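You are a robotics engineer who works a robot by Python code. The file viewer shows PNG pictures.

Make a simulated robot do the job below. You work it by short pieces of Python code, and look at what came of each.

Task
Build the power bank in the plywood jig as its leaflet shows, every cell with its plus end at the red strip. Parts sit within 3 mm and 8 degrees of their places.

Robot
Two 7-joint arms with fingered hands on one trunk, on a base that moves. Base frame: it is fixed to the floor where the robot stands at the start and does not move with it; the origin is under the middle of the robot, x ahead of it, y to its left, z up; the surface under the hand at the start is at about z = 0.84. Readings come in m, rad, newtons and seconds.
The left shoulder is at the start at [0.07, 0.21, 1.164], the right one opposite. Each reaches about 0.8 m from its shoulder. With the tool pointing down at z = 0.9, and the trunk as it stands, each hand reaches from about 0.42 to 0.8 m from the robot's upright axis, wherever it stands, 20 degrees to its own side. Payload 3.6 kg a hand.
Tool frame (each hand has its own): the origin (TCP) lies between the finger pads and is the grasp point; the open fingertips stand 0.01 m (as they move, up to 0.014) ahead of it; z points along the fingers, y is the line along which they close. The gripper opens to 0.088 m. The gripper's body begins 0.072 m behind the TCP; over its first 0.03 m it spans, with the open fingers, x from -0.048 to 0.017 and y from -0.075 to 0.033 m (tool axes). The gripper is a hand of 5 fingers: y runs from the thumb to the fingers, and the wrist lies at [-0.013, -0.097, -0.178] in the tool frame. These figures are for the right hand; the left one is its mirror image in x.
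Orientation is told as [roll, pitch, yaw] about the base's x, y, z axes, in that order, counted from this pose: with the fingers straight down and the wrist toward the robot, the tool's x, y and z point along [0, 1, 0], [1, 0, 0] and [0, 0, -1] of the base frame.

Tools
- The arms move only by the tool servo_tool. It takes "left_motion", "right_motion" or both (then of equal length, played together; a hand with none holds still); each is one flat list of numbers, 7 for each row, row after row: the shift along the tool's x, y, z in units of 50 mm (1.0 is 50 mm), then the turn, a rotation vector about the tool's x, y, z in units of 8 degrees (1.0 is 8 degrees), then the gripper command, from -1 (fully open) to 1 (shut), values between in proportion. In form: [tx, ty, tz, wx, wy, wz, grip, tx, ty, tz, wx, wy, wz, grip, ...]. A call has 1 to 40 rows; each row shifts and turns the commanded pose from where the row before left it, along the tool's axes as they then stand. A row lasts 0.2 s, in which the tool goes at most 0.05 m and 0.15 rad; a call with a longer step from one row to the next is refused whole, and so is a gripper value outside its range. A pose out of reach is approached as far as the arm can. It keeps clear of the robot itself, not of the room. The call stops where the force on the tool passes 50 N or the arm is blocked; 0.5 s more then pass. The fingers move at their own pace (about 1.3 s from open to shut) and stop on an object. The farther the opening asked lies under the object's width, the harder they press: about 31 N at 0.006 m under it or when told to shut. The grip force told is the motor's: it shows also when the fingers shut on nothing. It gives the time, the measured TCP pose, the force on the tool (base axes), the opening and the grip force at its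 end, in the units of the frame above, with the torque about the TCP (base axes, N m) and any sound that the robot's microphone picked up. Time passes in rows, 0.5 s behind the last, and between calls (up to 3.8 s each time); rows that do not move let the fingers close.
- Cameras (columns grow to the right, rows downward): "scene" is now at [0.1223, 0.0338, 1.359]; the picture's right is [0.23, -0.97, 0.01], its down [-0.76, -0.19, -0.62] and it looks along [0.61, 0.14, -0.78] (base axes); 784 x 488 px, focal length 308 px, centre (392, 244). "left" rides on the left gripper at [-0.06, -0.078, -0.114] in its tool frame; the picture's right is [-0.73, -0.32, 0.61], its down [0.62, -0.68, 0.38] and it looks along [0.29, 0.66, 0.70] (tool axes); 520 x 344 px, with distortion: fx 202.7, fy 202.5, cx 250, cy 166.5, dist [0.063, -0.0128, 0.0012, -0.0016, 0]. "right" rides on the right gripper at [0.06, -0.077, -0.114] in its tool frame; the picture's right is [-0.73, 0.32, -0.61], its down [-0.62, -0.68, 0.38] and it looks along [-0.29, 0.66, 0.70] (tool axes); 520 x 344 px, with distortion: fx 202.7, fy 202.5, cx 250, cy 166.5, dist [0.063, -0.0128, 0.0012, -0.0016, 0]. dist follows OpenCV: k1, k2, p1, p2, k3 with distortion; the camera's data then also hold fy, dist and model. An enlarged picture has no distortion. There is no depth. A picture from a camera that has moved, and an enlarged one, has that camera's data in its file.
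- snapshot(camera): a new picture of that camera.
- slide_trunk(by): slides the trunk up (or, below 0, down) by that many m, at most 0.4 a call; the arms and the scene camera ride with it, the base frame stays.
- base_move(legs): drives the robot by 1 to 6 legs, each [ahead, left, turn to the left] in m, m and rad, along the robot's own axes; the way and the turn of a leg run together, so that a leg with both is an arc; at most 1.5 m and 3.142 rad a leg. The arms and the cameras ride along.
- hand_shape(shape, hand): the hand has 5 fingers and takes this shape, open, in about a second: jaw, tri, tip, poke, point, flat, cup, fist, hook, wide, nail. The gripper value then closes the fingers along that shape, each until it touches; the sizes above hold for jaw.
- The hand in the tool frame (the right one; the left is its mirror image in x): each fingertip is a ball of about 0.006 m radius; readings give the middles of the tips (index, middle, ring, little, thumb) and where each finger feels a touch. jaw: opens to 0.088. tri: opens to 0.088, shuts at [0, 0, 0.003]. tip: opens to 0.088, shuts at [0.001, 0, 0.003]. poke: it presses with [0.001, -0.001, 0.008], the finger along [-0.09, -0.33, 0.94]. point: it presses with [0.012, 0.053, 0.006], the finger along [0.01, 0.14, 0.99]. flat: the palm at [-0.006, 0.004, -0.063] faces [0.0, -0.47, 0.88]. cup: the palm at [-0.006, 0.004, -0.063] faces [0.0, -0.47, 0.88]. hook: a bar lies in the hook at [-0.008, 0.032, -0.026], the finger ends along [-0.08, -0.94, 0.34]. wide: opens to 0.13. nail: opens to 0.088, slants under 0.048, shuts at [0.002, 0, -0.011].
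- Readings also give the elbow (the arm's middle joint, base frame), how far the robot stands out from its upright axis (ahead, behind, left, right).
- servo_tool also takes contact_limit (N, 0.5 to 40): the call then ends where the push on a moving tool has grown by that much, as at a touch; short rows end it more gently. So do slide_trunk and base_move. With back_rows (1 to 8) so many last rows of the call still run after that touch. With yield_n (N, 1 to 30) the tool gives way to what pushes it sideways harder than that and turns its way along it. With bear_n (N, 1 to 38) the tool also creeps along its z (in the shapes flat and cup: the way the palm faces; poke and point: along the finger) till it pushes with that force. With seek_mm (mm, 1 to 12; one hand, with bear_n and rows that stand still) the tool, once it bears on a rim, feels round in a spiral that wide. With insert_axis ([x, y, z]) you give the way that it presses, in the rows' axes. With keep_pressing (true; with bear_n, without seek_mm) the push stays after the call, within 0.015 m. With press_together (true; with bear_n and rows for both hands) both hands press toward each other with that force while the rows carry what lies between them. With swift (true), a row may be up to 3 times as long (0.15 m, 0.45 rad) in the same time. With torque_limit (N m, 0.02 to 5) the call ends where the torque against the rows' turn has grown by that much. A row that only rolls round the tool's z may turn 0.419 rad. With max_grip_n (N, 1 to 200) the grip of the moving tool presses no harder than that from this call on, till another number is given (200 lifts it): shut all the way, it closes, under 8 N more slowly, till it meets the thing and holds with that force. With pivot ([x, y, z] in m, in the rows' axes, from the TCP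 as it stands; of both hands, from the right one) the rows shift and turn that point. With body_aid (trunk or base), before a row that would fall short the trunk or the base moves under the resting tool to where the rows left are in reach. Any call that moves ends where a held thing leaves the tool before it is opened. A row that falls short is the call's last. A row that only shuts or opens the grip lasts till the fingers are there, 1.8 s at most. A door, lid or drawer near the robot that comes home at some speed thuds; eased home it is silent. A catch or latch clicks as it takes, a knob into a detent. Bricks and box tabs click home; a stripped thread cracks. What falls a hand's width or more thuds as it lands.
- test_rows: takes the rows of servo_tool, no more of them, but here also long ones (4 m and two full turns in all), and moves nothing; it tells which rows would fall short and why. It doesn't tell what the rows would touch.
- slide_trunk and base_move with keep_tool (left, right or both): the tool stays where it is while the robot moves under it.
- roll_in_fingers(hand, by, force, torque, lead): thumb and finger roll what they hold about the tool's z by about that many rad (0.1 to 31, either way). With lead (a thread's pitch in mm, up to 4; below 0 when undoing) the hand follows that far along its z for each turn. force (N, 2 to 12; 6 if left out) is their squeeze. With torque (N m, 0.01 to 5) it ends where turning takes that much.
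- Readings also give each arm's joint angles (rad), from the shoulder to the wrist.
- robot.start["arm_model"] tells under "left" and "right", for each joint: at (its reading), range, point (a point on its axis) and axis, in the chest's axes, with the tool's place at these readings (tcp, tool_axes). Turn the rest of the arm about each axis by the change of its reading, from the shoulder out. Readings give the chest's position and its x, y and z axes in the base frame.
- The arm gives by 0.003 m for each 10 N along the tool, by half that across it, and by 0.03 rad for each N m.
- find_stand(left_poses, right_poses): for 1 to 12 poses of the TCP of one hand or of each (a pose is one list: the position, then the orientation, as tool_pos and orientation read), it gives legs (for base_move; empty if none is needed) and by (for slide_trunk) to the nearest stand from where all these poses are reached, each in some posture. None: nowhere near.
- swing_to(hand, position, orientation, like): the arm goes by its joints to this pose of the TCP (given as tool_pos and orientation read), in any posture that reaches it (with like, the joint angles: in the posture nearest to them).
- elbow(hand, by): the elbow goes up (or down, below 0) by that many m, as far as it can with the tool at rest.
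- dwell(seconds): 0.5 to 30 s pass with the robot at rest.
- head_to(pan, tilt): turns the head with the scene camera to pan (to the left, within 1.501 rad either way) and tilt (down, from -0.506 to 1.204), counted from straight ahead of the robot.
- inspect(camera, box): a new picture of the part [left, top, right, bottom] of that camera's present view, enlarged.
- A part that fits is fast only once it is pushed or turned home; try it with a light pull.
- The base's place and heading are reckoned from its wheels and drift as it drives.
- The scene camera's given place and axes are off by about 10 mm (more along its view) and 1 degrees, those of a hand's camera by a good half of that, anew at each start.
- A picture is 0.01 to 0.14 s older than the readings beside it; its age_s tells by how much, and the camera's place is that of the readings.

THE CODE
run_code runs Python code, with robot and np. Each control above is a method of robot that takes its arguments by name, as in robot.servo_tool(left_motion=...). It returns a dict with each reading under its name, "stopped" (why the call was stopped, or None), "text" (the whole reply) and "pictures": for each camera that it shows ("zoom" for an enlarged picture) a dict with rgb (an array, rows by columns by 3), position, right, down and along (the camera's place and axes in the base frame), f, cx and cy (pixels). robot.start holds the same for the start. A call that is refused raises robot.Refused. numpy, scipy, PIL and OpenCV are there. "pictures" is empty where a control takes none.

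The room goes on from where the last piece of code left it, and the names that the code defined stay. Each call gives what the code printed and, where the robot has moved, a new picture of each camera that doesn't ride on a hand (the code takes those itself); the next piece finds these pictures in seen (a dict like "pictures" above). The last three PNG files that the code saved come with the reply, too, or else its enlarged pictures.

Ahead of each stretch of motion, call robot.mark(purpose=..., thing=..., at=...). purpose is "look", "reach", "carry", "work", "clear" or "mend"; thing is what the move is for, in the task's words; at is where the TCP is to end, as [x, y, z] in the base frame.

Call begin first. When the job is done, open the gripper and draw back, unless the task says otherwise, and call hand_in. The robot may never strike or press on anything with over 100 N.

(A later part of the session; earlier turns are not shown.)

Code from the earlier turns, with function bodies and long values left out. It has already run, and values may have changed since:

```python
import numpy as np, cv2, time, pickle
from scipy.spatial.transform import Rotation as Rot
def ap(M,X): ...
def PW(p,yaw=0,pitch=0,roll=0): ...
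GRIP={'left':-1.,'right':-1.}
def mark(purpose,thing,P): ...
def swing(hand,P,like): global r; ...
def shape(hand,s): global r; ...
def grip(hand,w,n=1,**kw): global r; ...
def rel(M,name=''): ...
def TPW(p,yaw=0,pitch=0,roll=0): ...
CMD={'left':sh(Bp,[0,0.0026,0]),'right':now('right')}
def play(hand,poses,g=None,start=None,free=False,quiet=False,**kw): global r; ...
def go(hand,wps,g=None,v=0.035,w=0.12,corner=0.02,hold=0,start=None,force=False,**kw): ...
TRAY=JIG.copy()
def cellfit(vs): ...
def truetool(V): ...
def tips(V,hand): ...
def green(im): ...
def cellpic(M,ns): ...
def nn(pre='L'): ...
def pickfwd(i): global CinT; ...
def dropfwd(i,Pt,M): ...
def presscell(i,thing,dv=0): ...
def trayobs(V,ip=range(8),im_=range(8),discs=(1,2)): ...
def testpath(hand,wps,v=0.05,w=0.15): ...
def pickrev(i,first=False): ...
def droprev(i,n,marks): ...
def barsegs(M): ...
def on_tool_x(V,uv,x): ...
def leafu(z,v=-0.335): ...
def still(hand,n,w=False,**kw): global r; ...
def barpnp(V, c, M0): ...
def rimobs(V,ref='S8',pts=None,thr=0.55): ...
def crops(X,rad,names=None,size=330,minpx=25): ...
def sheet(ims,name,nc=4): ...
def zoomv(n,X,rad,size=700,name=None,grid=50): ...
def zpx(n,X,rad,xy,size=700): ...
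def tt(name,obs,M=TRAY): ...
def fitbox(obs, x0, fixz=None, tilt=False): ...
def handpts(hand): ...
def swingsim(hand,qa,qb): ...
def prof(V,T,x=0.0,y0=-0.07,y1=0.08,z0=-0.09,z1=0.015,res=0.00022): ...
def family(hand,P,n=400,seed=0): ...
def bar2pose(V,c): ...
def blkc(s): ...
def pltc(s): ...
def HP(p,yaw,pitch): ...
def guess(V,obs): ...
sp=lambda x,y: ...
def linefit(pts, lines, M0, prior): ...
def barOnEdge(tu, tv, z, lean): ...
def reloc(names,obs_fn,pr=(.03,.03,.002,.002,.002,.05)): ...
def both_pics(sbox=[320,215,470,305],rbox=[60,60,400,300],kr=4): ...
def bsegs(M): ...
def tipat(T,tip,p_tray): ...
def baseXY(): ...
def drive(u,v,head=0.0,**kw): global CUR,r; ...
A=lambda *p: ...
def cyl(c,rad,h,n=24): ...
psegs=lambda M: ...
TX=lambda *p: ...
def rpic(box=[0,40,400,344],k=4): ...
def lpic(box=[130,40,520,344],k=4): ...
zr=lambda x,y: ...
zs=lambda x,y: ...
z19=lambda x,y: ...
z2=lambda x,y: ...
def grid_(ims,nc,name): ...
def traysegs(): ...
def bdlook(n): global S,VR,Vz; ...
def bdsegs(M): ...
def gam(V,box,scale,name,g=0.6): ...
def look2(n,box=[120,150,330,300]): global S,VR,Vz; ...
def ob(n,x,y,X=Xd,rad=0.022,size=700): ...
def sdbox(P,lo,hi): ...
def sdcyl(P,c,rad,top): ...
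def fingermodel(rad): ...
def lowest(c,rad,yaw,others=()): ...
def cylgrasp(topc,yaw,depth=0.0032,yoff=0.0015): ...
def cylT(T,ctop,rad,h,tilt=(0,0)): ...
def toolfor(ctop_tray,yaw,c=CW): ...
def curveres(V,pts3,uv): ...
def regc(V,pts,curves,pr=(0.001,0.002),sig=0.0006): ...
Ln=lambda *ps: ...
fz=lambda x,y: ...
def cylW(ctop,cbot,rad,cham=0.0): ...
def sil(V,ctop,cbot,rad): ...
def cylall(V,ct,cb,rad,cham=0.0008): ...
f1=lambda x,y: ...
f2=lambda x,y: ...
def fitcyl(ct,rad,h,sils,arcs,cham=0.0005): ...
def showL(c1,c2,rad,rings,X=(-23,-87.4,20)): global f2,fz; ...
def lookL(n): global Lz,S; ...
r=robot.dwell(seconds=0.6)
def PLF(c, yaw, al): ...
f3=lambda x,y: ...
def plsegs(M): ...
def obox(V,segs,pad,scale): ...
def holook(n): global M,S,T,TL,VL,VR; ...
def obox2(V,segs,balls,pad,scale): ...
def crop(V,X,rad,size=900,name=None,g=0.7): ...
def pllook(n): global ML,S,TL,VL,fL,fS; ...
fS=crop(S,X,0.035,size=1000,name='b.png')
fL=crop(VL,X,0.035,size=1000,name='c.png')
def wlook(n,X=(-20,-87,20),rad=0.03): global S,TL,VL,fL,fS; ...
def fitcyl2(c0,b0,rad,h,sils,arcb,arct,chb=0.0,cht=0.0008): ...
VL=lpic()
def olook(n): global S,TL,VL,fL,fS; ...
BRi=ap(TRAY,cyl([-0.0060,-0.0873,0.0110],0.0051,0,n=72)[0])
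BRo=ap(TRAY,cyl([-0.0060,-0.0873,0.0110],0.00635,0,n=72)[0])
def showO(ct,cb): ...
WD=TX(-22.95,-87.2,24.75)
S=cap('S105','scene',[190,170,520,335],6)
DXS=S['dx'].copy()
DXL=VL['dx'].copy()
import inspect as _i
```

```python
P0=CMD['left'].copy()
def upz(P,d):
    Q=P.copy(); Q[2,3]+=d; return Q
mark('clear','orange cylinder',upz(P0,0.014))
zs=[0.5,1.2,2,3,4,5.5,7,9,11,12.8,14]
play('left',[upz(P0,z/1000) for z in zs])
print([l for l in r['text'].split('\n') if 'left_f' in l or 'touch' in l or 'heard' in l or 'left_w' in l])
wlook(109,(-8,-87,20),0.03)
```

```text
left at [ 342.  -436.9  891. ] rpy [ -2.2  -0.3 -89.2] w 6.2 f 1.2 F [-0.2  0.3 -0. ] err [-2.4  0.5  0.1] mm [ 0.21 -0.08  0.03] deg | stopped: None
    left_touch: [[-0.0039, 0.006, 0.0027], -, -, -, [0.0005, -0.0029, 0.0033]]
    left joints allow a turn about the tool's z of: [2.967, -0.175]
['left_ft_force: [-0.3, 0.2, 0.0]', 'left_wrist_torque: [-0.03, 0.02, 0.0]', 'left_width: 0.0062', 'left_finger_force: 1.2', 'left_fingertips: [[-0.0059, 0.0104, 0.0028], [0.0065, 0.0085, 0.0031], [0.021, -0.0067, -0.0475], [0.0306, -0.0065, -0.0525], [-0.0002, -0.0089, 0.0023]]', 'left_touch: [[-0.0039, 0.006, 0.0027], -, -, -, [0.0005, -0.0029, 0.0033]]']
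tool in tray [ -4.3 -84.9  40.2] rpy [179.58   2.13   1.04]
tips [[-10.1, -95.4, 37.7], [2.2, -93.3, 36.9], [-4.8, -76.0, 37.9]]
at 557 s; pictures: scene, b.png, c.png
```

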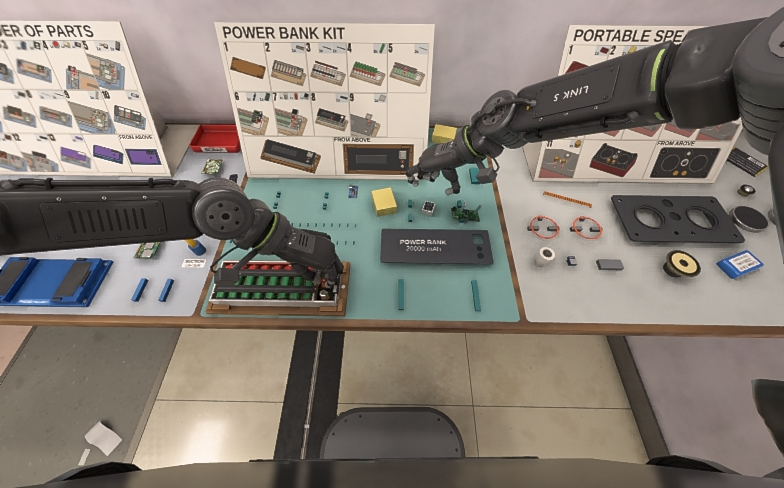

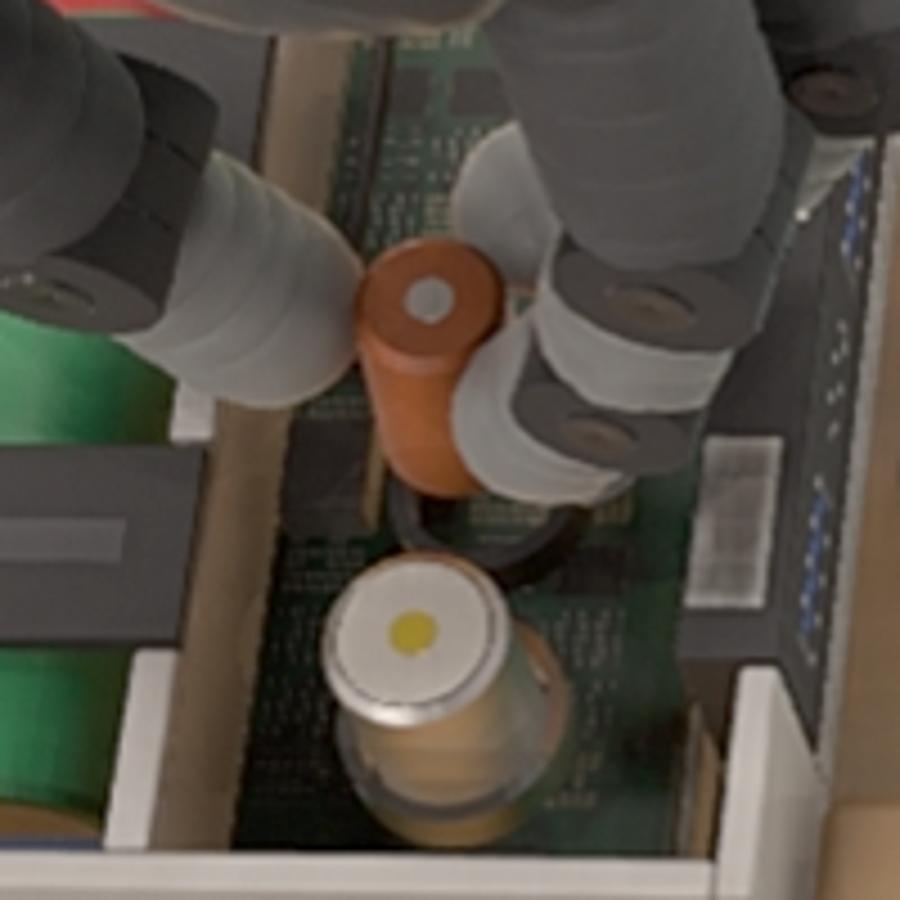

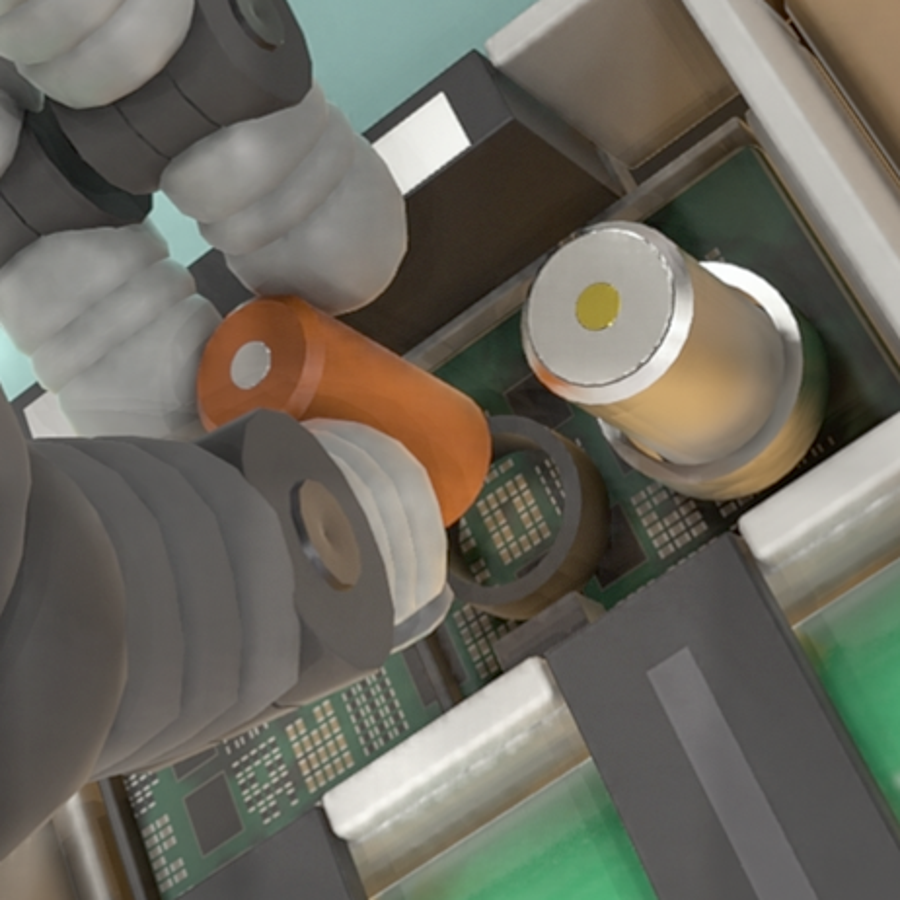

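```python
tt('orange dot',[(S,fS(429,301)),(VL,fL(251,365))],TRAY)
tt('white dot',[(S,fS(413,634)),(VL,fL(598,306))],TRAY)
print(WD, DXL, DXS)
```

```text
orange dot [ -5.8 -88.7  39.3] res [0.3 0.6]
white dot [-22.7 -87.1  24.3] res [0.2 0.4]
[ 0.3253 -0.4394  0.8754] [-0.001   0.0005 -0.     -0.0006 -0.0015 -0.0001] [ 0.0006 -0.0001  0.0004 -0.0007  0.     -0.0005]
at 557 s; pictures: none, as the robot has not moved
```

```python
regc(VL,[(WD,fL(598,306))],[(BRi,fL(565,495)),(BRi,fL(540,450)),(BRi,fL(500,585)),(BRo,fL(585,500)),(BRo,fL(510,417)),(BRo,fL(490,605))])
regc(S,[(WD,fS(413,634))],[(BRo,fS(390,510)),(BRo,fS(480,572)),(BRo,fS(555,520))])
ct=tt('orange dot',[(S,fS(429,301)),(VL,fL(251,365))],TRAY)
cb=fitcyl(ct,0.0048,0.0183,[(VL,fL(330,314)),(VL,fL(400,356)),(VL,fL(460,394)),(S,fS(360,350)),(S,fS(372,405)),(S,fS(383,450))],[(VL,fL(491,450)),(VL,fL(481,490)),(VL,fL(455,520)),(S,fS(402,481)),(S,fS(440,497)),(S,fS(468,494))])
print(np.round(ap(np.linalg.inv(TRAY),np.array([ct,cb]))*1000,1))
TL=truetool(VL); rel(TL,'tool')
showO(ct,cb)
```

```text
regc [-0.9  0.7  3.6  0.3 -1.   1.1] res [ 3.1  1.   0.7 -1.2  0.2  2.7  0.8  0.6]
regc [ 0.4  0.1  0.  -0.3  1.  -0.1] res [-0.7  0.2  0.1  0.7 -1.3]
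orange dot [ -6.1 -89.   39.6] res [0.3 0.7]
foot offset [-1.11  1.77] res mm [-0.2  -0.03  0.23  0.01 -0.11 -0.28  0.15  0.27  0.23 -0.08  0.1   0.09]
[[ -6.1 -89.   39.6]
 [ -7.2 -87.3  21.5]]
tool in tray [ -3.4 -87.1  37.6] rpy [179.57   2.12   0.95]
at 557 s; pictures: a.png, b.png
```

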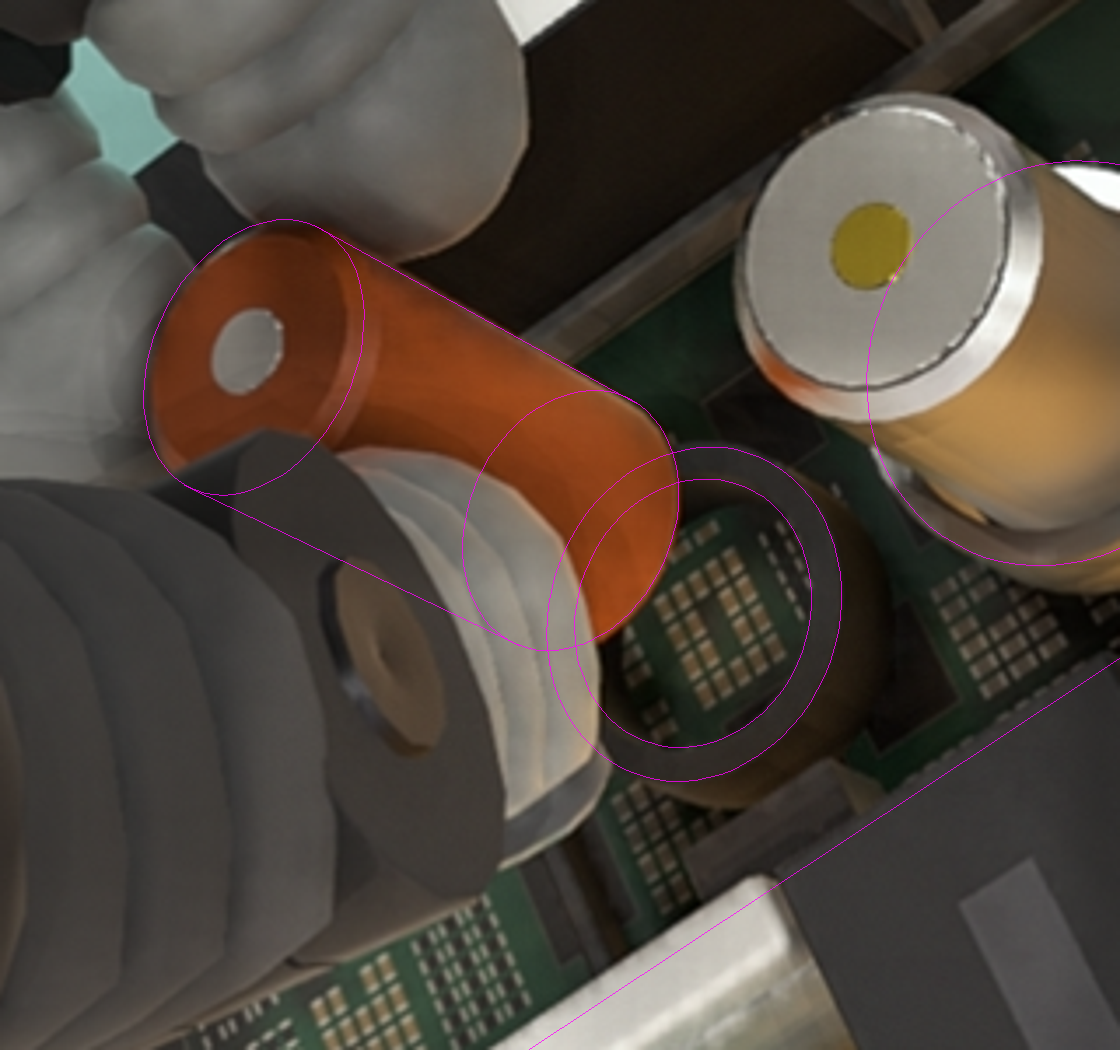

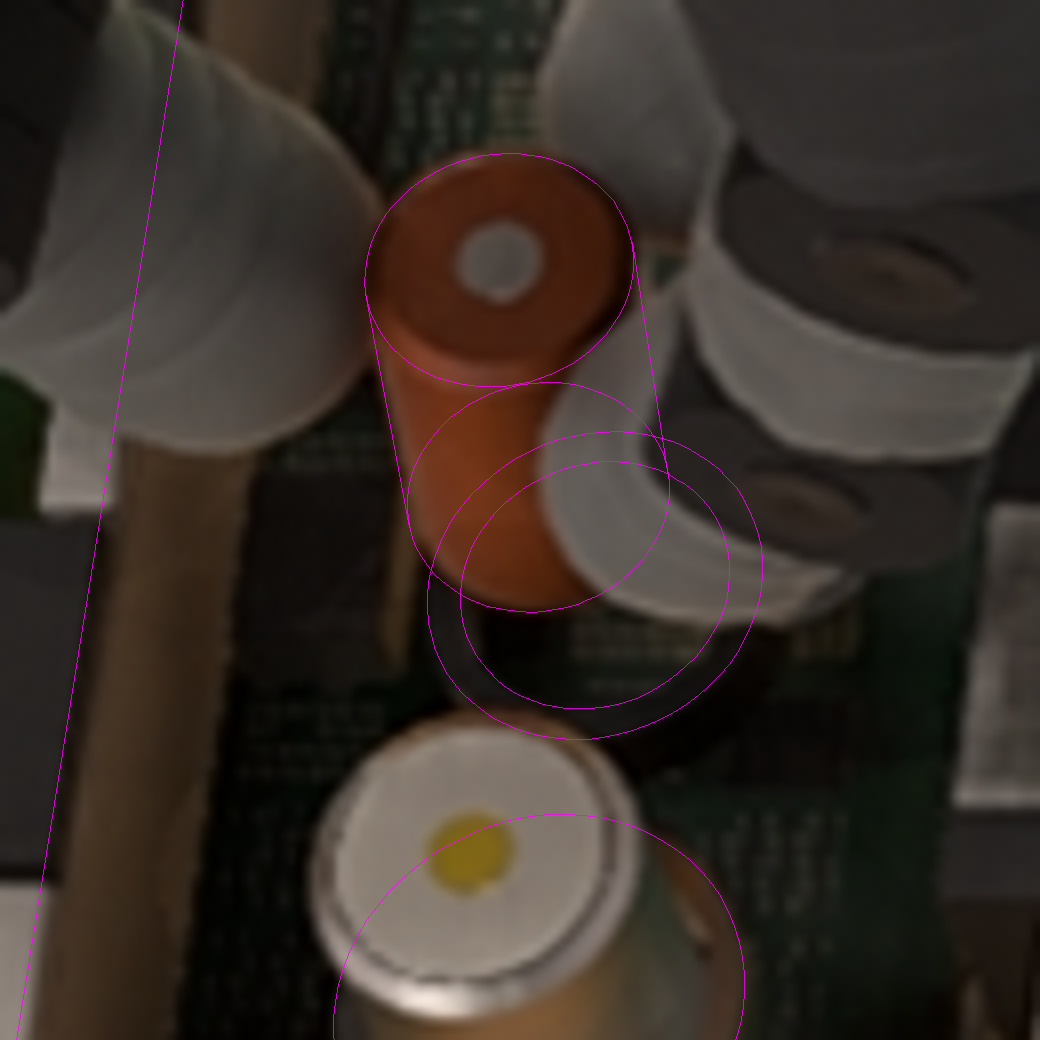

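```python
def alignG(ct,cb,foot):
    a=(ct-cb)/np.linalg.norm(ct-cb); z=np.array([0,0,1.]); ax=np.cross(a,z); Rm=Rot.from_rotvec(ax/np.linalg.norm(ax)*np.arcsin(np.linalg.norm(ax))).as_matrix()
    G=np.eye(4); G[:3,:3]=Rm; G[:3,3]=foot-Rm@cb; return G
G=alignG(ct,cb,TX(-6.1,-87.3,13.2))
P1=G@CMD['left']; rel(P1,'goal')
mark('mend','orange cylinder',P1)
go('left',[P1],v=0.002,w=0.015,hold=1)
print([l for l in r['text'].split('\n') if 'left_f' in l or 'heard' in l])
wlook(110,(-8,-87,20),0.03)
```

```text
goal in tray [ -3.9 -83.5  31.9] rpy [173.85  -1.15   0.87]
left at [ 341.  -433.6  882.8] rpy [  0.7  -5.7 -89.4] w 6.2 f 0.7 F [-0.8 -0.2  0.2] err [-3.4  2.1  0.2] mm [ 0.42  0.44 -0.05] deg | stopped: None
    left_touch: [[-0.0033, 0.0056, 0.0027], -, -, -, [0.0, -0.0023, 0.0028]]
    left joints allow a turn about the tool's z of: [3.142, -0.175]
['left_ft_force: [-0.7, -0.4, 0.2]', 'left_finger_force: 0.7', 'left_fingertips: [[-0.0059, 0.0104, 0.0028], [0.0065, 0.0085, 0.0031], [0.021, -0.0067, -0.0475], [0.0306, -0.0065, -0.0525], [-0.0002, -0.0089, 0.0023]]']
tool in tray [ -4.7 -82.9  32.2] rpy [174.29  -0.82   0.73]
tips [[-10.5, -93.6, 30.3], [1.9, -91.6, 30.0], [-5.0, -74.3, 29.0]]
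at 560 s; pictures: scene, b.png, c.png
```

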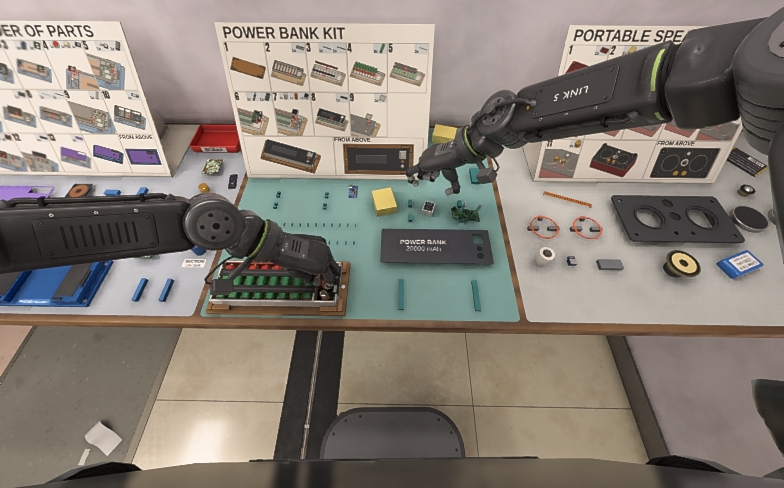

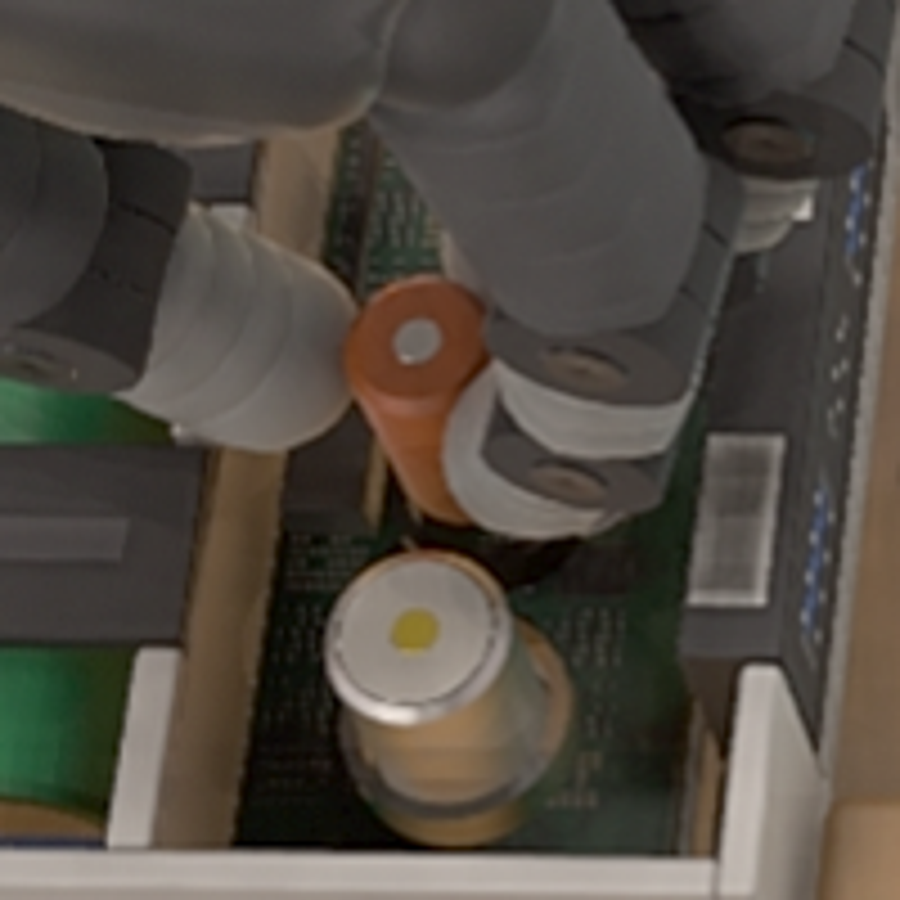

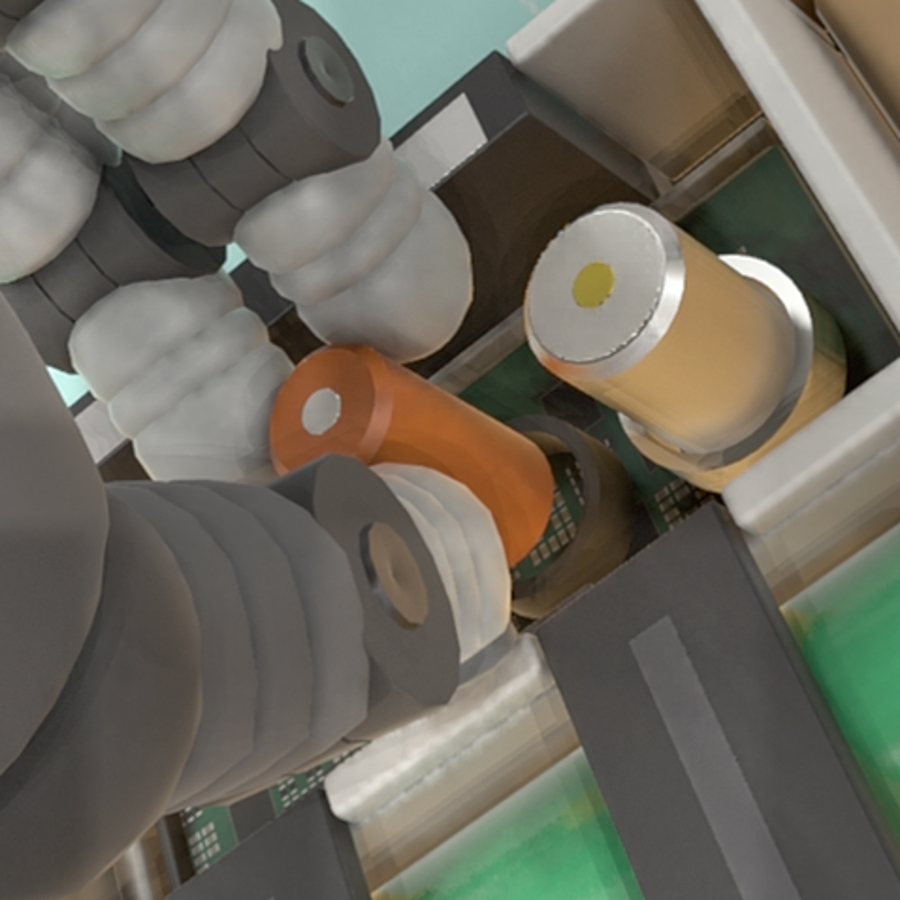

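```python
regc(VL,[(WD,fL(594,284))],[(BRi,fL(583,495)),(BRi,fL(560,443)),(BRi,fL(545,572)),(BRo,fL(601,490)),(BRo,fL(540,417)),(BRo,fL(520,600))])
regc(S,[(WD,fS(415,631))],[])
ct=tt('orange dot',[(S,fS(419,341)),(VL,fL(322,411))],TRAY)
cb=fitcyl(ct,0.0048,0.0183,[(VL,fL(400,364)),(VL,fL(460,399)),(VL,fL(520,434)),(S,fS(360,405)),(S,fS(385,453)),(S,fS(405,493))],[(VL,fL(553,480)),(VL,fL(543,530)),(VL,fL(515,565)),(S,fS(422,513)),(S,fS(450,523))])
print(np.round(ap(np.linalg.inv(TRAY),np.array([ct,cb]))*1000,1))
TL=truetool(VL); rel(TL,'tool')
showO(ct,cb)
```

```text
regc [-1.5  1.3  4.  -0.  -1.2  1.1] res [ 2.1  0.6 -0.3  0.1  1.3  1.2  0.5  0.4]
regc [ 0.3  0.2  0.  -0.4  0.7 -0.2] res [0.1 0.1]
orange dot [ -5.9 -86.6  32.4] res [0.3 0.9]
foot offset [-0.14  0.16] res mm [-0.12 -0.03  0.06  0.22 -0.03 -0.19  0.01  0.03  0.16  0.03  0.08]
[[ -5.9 -86.6  32.4]
 [ -6.  -86.4  14.1]]
tool in tray [ -2.7 -85.5  29.6] rpy [174.31  -0.86   0.65]
at 560 s; pictures: a.png, b.png
```

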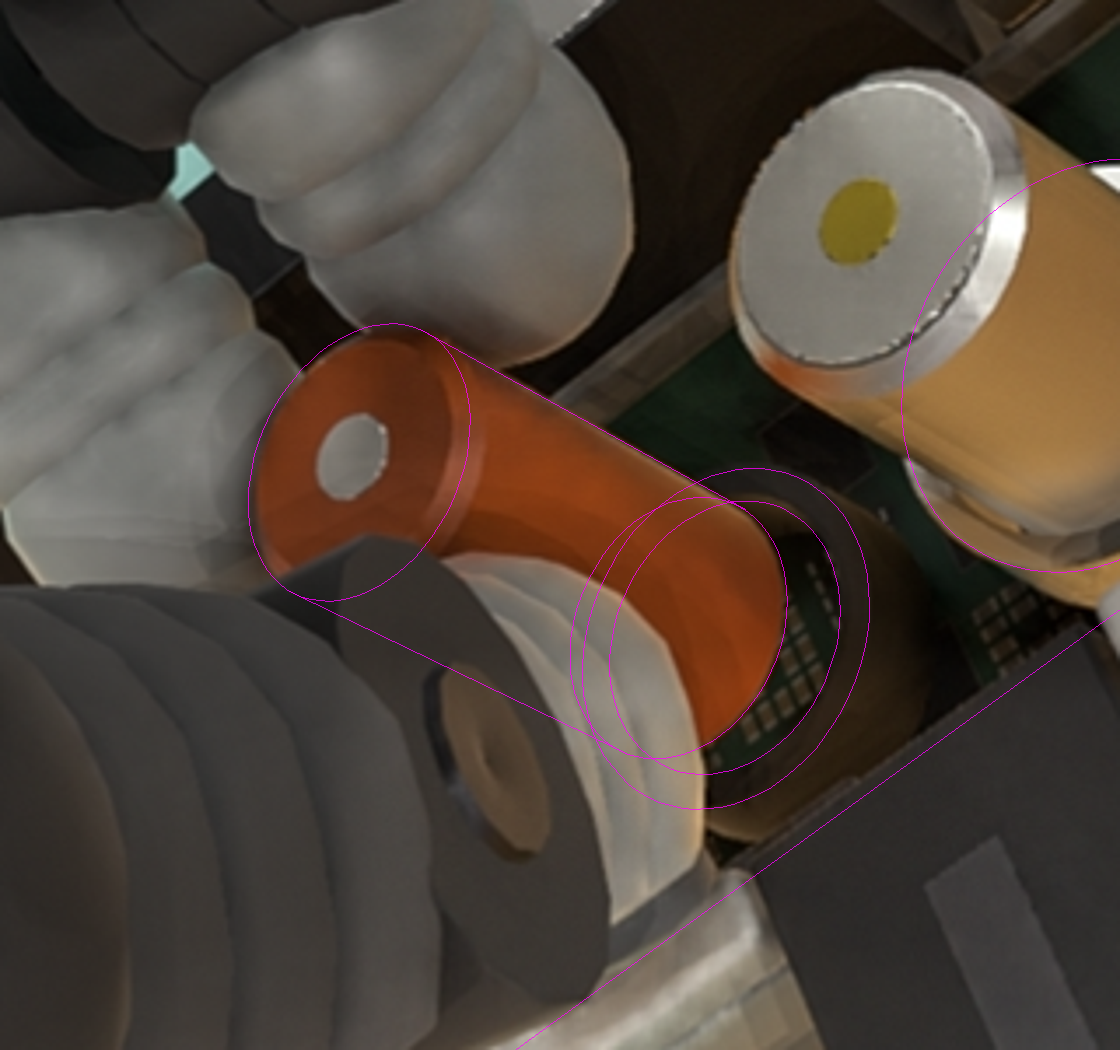

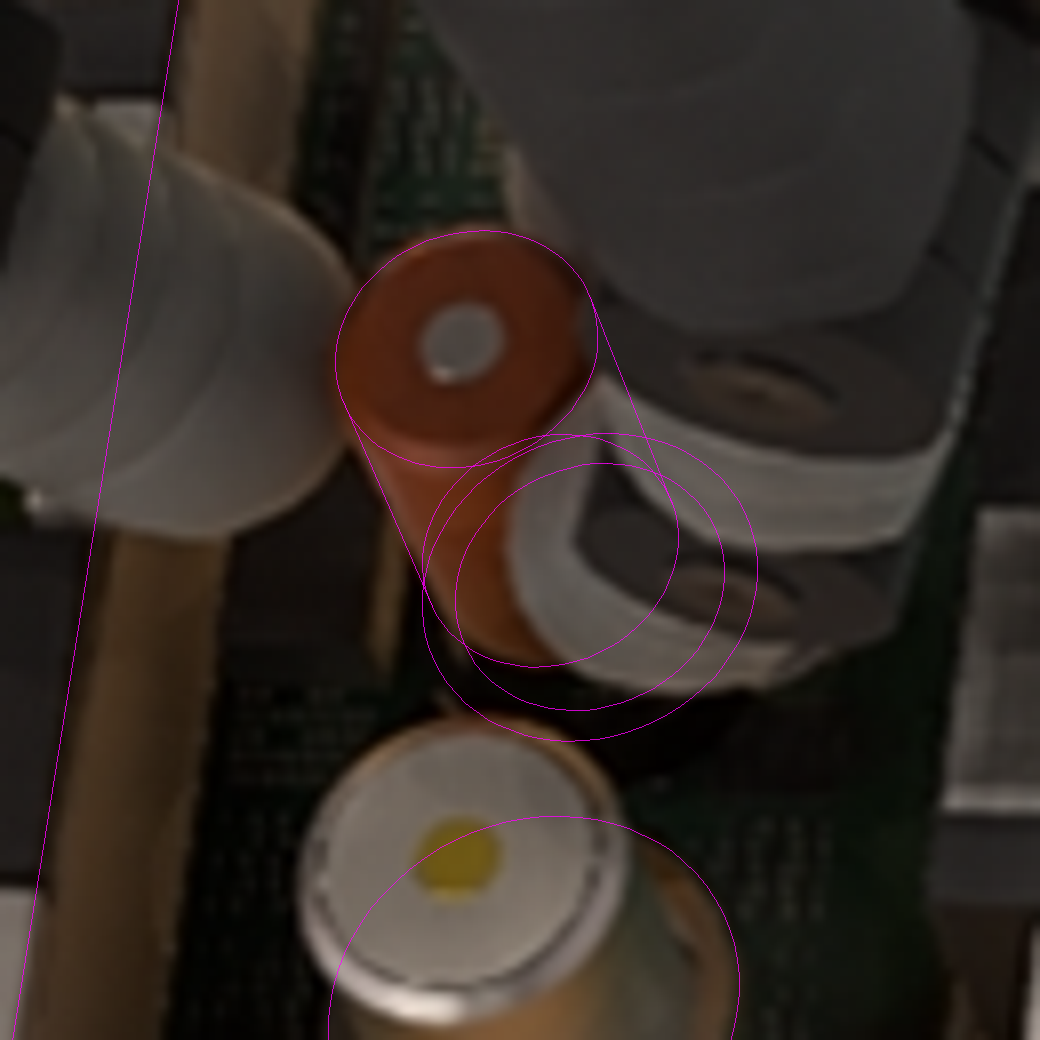

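```python
def shW(P,d):
    Q=P.copy(); Q[:3,3]+=np.array(d)/1000; return Q
P0=CMD['left'].copy()
ps=[shW(P0,d) for d in [(-0.1,-0.5,-0.4),(-0.2,-1.0,-1.0),(-0.2,-1.0,-1.8),(-0.2,-1.0,-2.5),(-0.2,-1.0,-3.2),(-0.2,-1.0,-3.9),(-0.2,-1.0,-4.6)]]
mark('carry','orange cylinder',ps[-1])
play('left',ps)
print([l for l in r['text'].split('\n') if 'left_f' in l or 'heard' in l])
wlook(111,(-8,-87,20),0.03)
```

```text
left at [ 342.6 -436.8  879.4] rpy [  0.7  -5.6 -89.5] w 6.8 f 0.4 F [ 0.6 -0.4  2.7] err [-1.6 -0.1  1.4] mm [ 0.53  0.44 -0.11] deg | stopped: None
    left_touch: [[-0.0043, 0.007, 0.0024], [0.0032, 0.0068, 0.0029], -, -, [-0.0019, -0.011, 0.0039]]
    left joints allow a turn about the tool's z of: [3.142, -0.175]
['left_ft_force: [0.7, -0.2, 2.7]', 'left_finger_force: 0.4', 'left_fingertips: [[-0.0059, 0.0104, 0.0028], [0.0073, 0.0088, 0.0035], [0.021, -0.0067, -0.0475], [0.0306, -0.0065, -0.0525], [0.0001, -0.0081, 0.0022]]']
tool in tray [ -4.7 -85.4  28.1] rpy [174.27  -0.9    0.83]
tips [[-10.4, -96.1, 26.3], [2.8, -94.4, 25.6], [-4.6, -77.6, 25.1]]
at 561 s; pictures: scene, b.png, c.png
```

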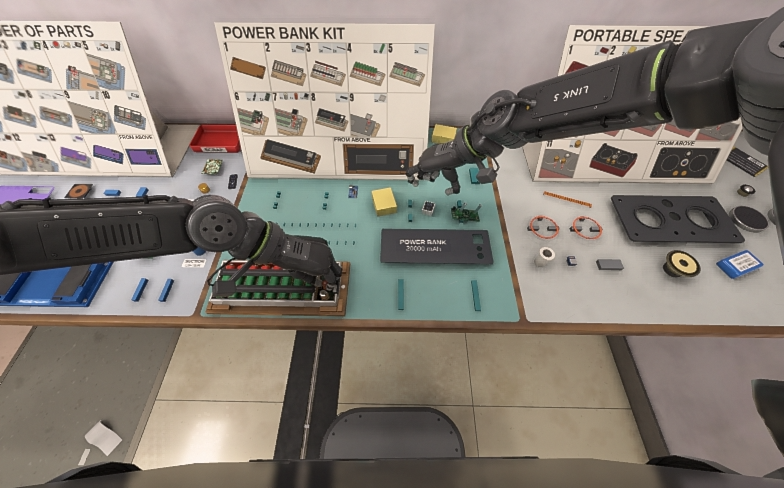

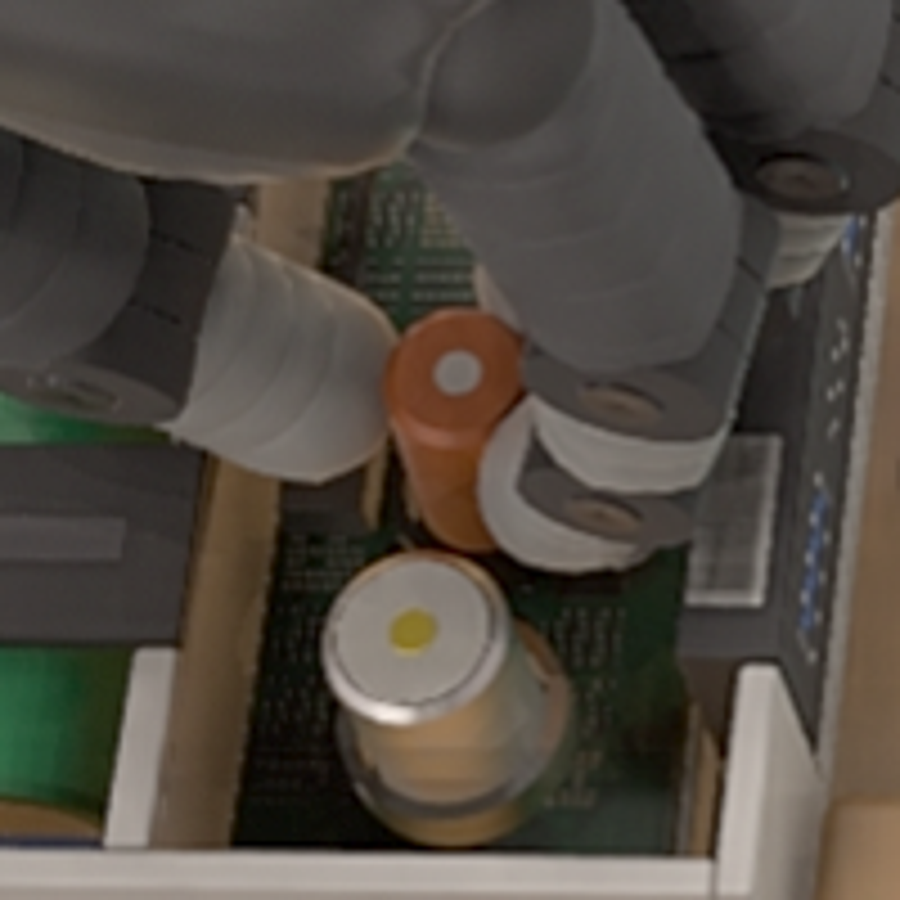

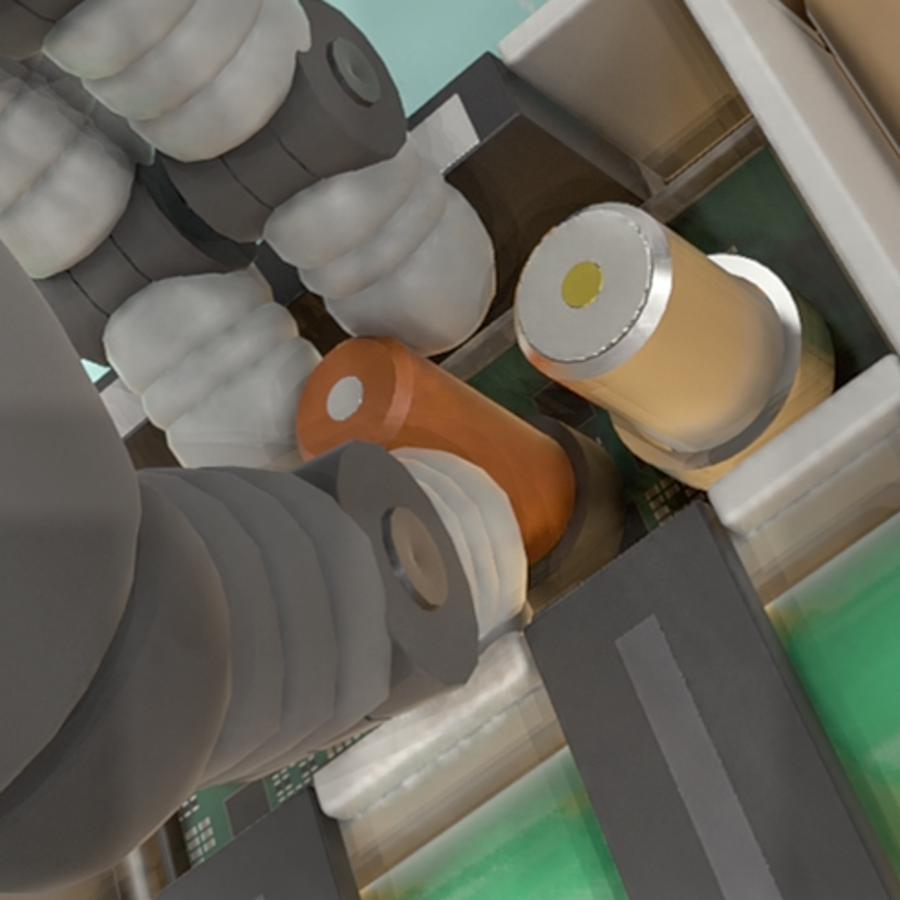

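```python
regc(VL,[(WD,fL(583,284))],[(BRi,fL(576,490)),(BRo,fL(593,490)),(BRo,fL(545,421)),(BRo,fL(540,583))])
regc(S,[(WD,fS(413,631))],[])
ct=tt('orange dot',[(S,fS(456,372)),(VL,fL(346,398))],TRAY)
cb=fitcyl(ct,0.0048,0.0183,[(VL,fL(420,355)),(VL,fL(480,393)),(VL,fL(540,433)),(S,fS(393,425)),(S,fS(410,475)),(S,fS(424,512))],[])
print(np.round(ap(np.linalg.inv(TRAY),np.array([ct,cb]))*1000,1))
showO(ct,cb)
```

```text
regc [-1.4  1.   0.9  0.4 -1.1  1. ] res [ 2.4  2.   0.5  1.7 -2.6 -0. ]
regc [ 0.3  0.2  0.  -0.4  0.7 -0.2] res [0.1 0.1]
orange dot [ -6.5 -88.6  29.1] res [0. 0.]
foot offset [0.23 1.09] res mm [-0.06 -0.06  0.05  0.08  0.05 -0.06]
[[ -6.5 -88.6  29.1]
 [ -6.2 -87.5  10.9]]
at 561 s; pictures: a.png, b.png
```

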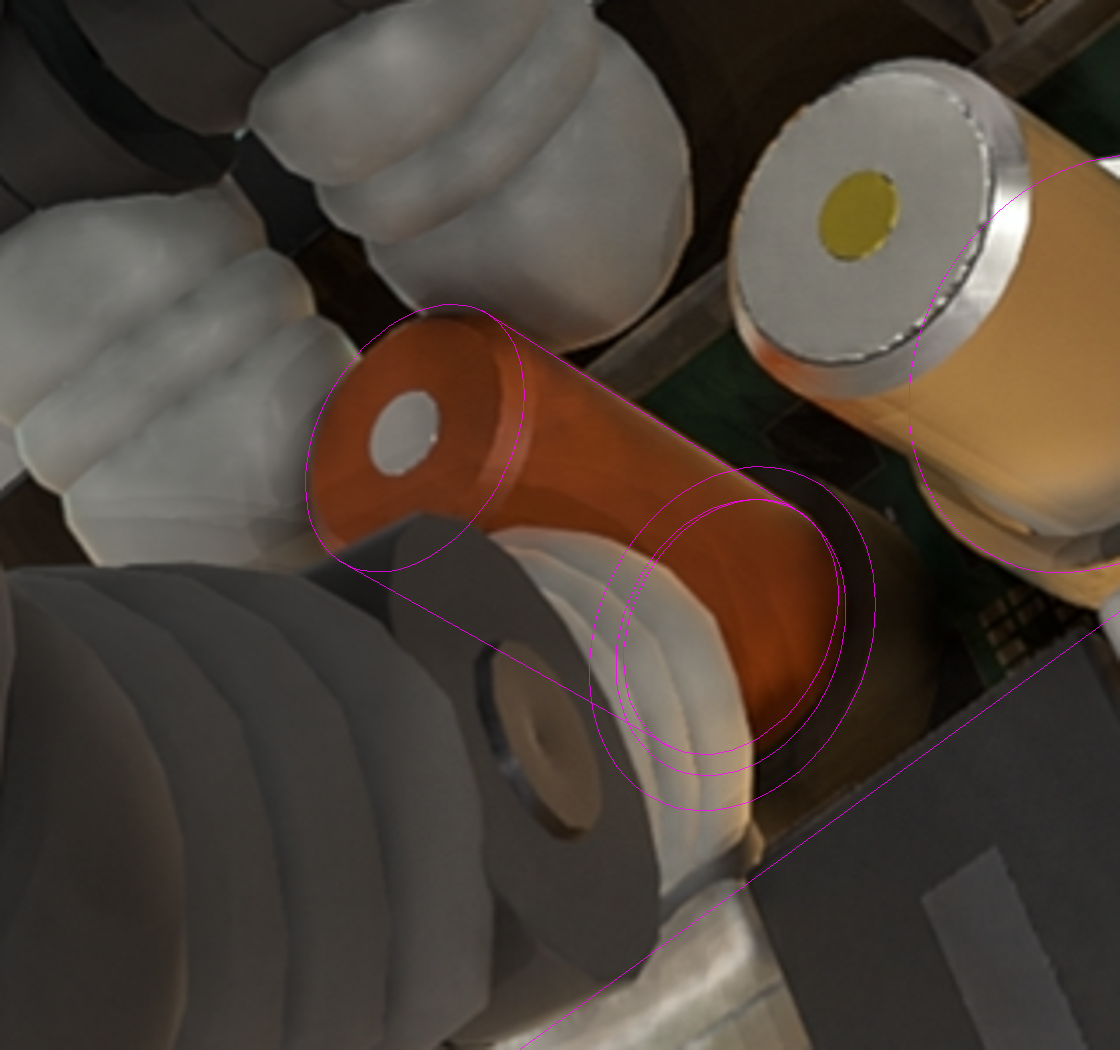

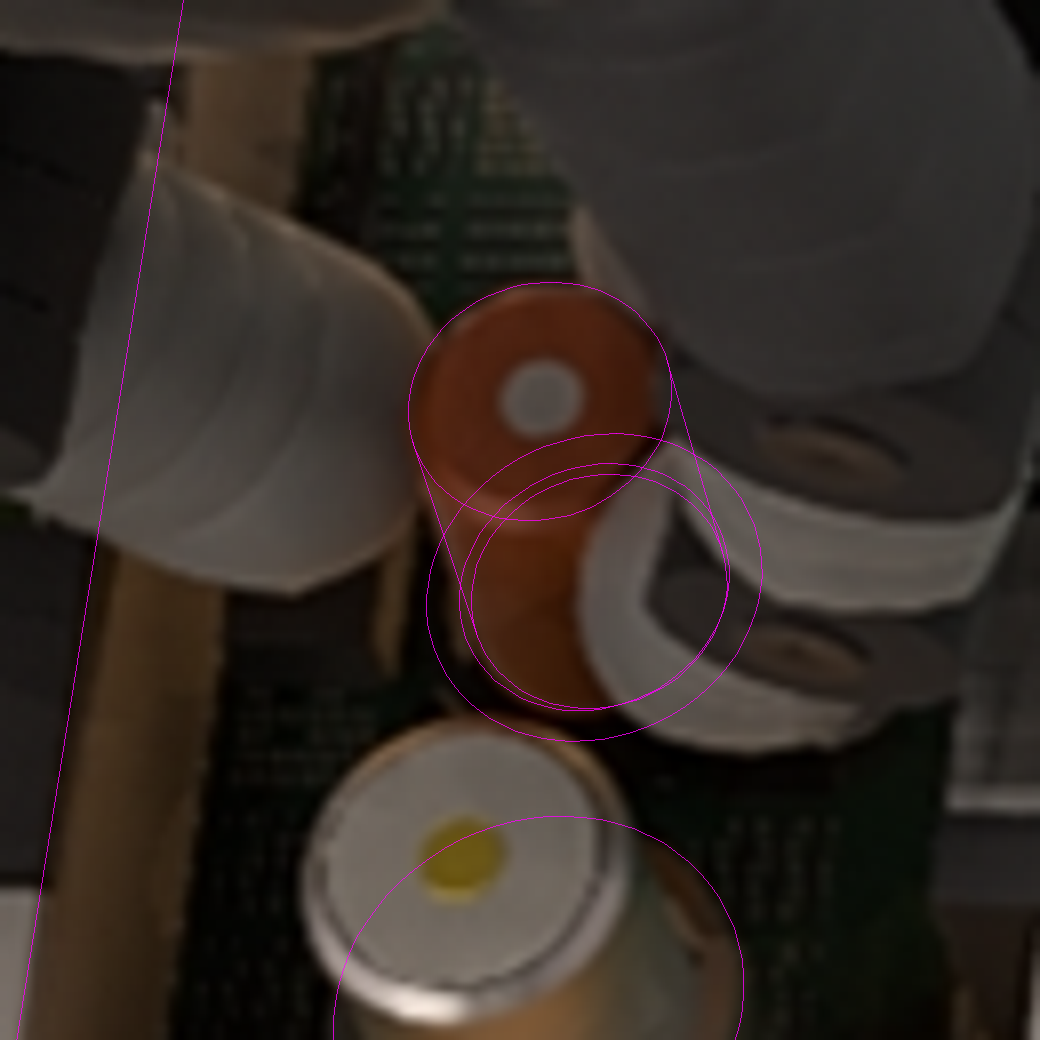

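```python
mark('clear','orange cylinder',CMD['left'])
grip('left',0.0128)
print([l for l in r['text'].split('\n') if 'left_f' in l or 'heard' in l])
wlook(112,(-8,-87,20),0.03)
```

```text
left at [ 342.6 -437.3  879.1] rpy [  0.7  -5.8 -89.4] w 12.3 f 0.0 F [ 0.6 -3.2  1.9] | stopped: None
    left_touch: [-, -, -, -, [-0.0038, -0.0144, 0.0038]]
    left joints allow a turn about the tool's z of: [3.142, -0.175]
    tips [[-6.7, 11.4, 3.0], [6.8, 11.7, 2.3], [21.0, -6.7, -47.5], [30.6, -6.5, -52.5], [-0.3, -9.0, 0.7]]
['left_ft_force: [1.6, -2.8, 1.9]', 'left_finger_force: 0.0', 'left_fingertips: [[-0.0067, 0.0114, 0.003], [0.0068, 0.0117, 0.0023], [0.021, -0.0067, -0.0475], [0.0306, -0.0065, -0.0525], [-0.0003, -0.009, 0.0007]]']
tool in tray [ -4.5 -86.   27.9] rpy [174.27  -0.9    0.84]
tips [[-11.0, -97.7, 26.0], [2.5, -97.7, 26.9], [-4.9, -77.1, 26.3]]
at 563 s; pictures: scene, b.png, c.png
```

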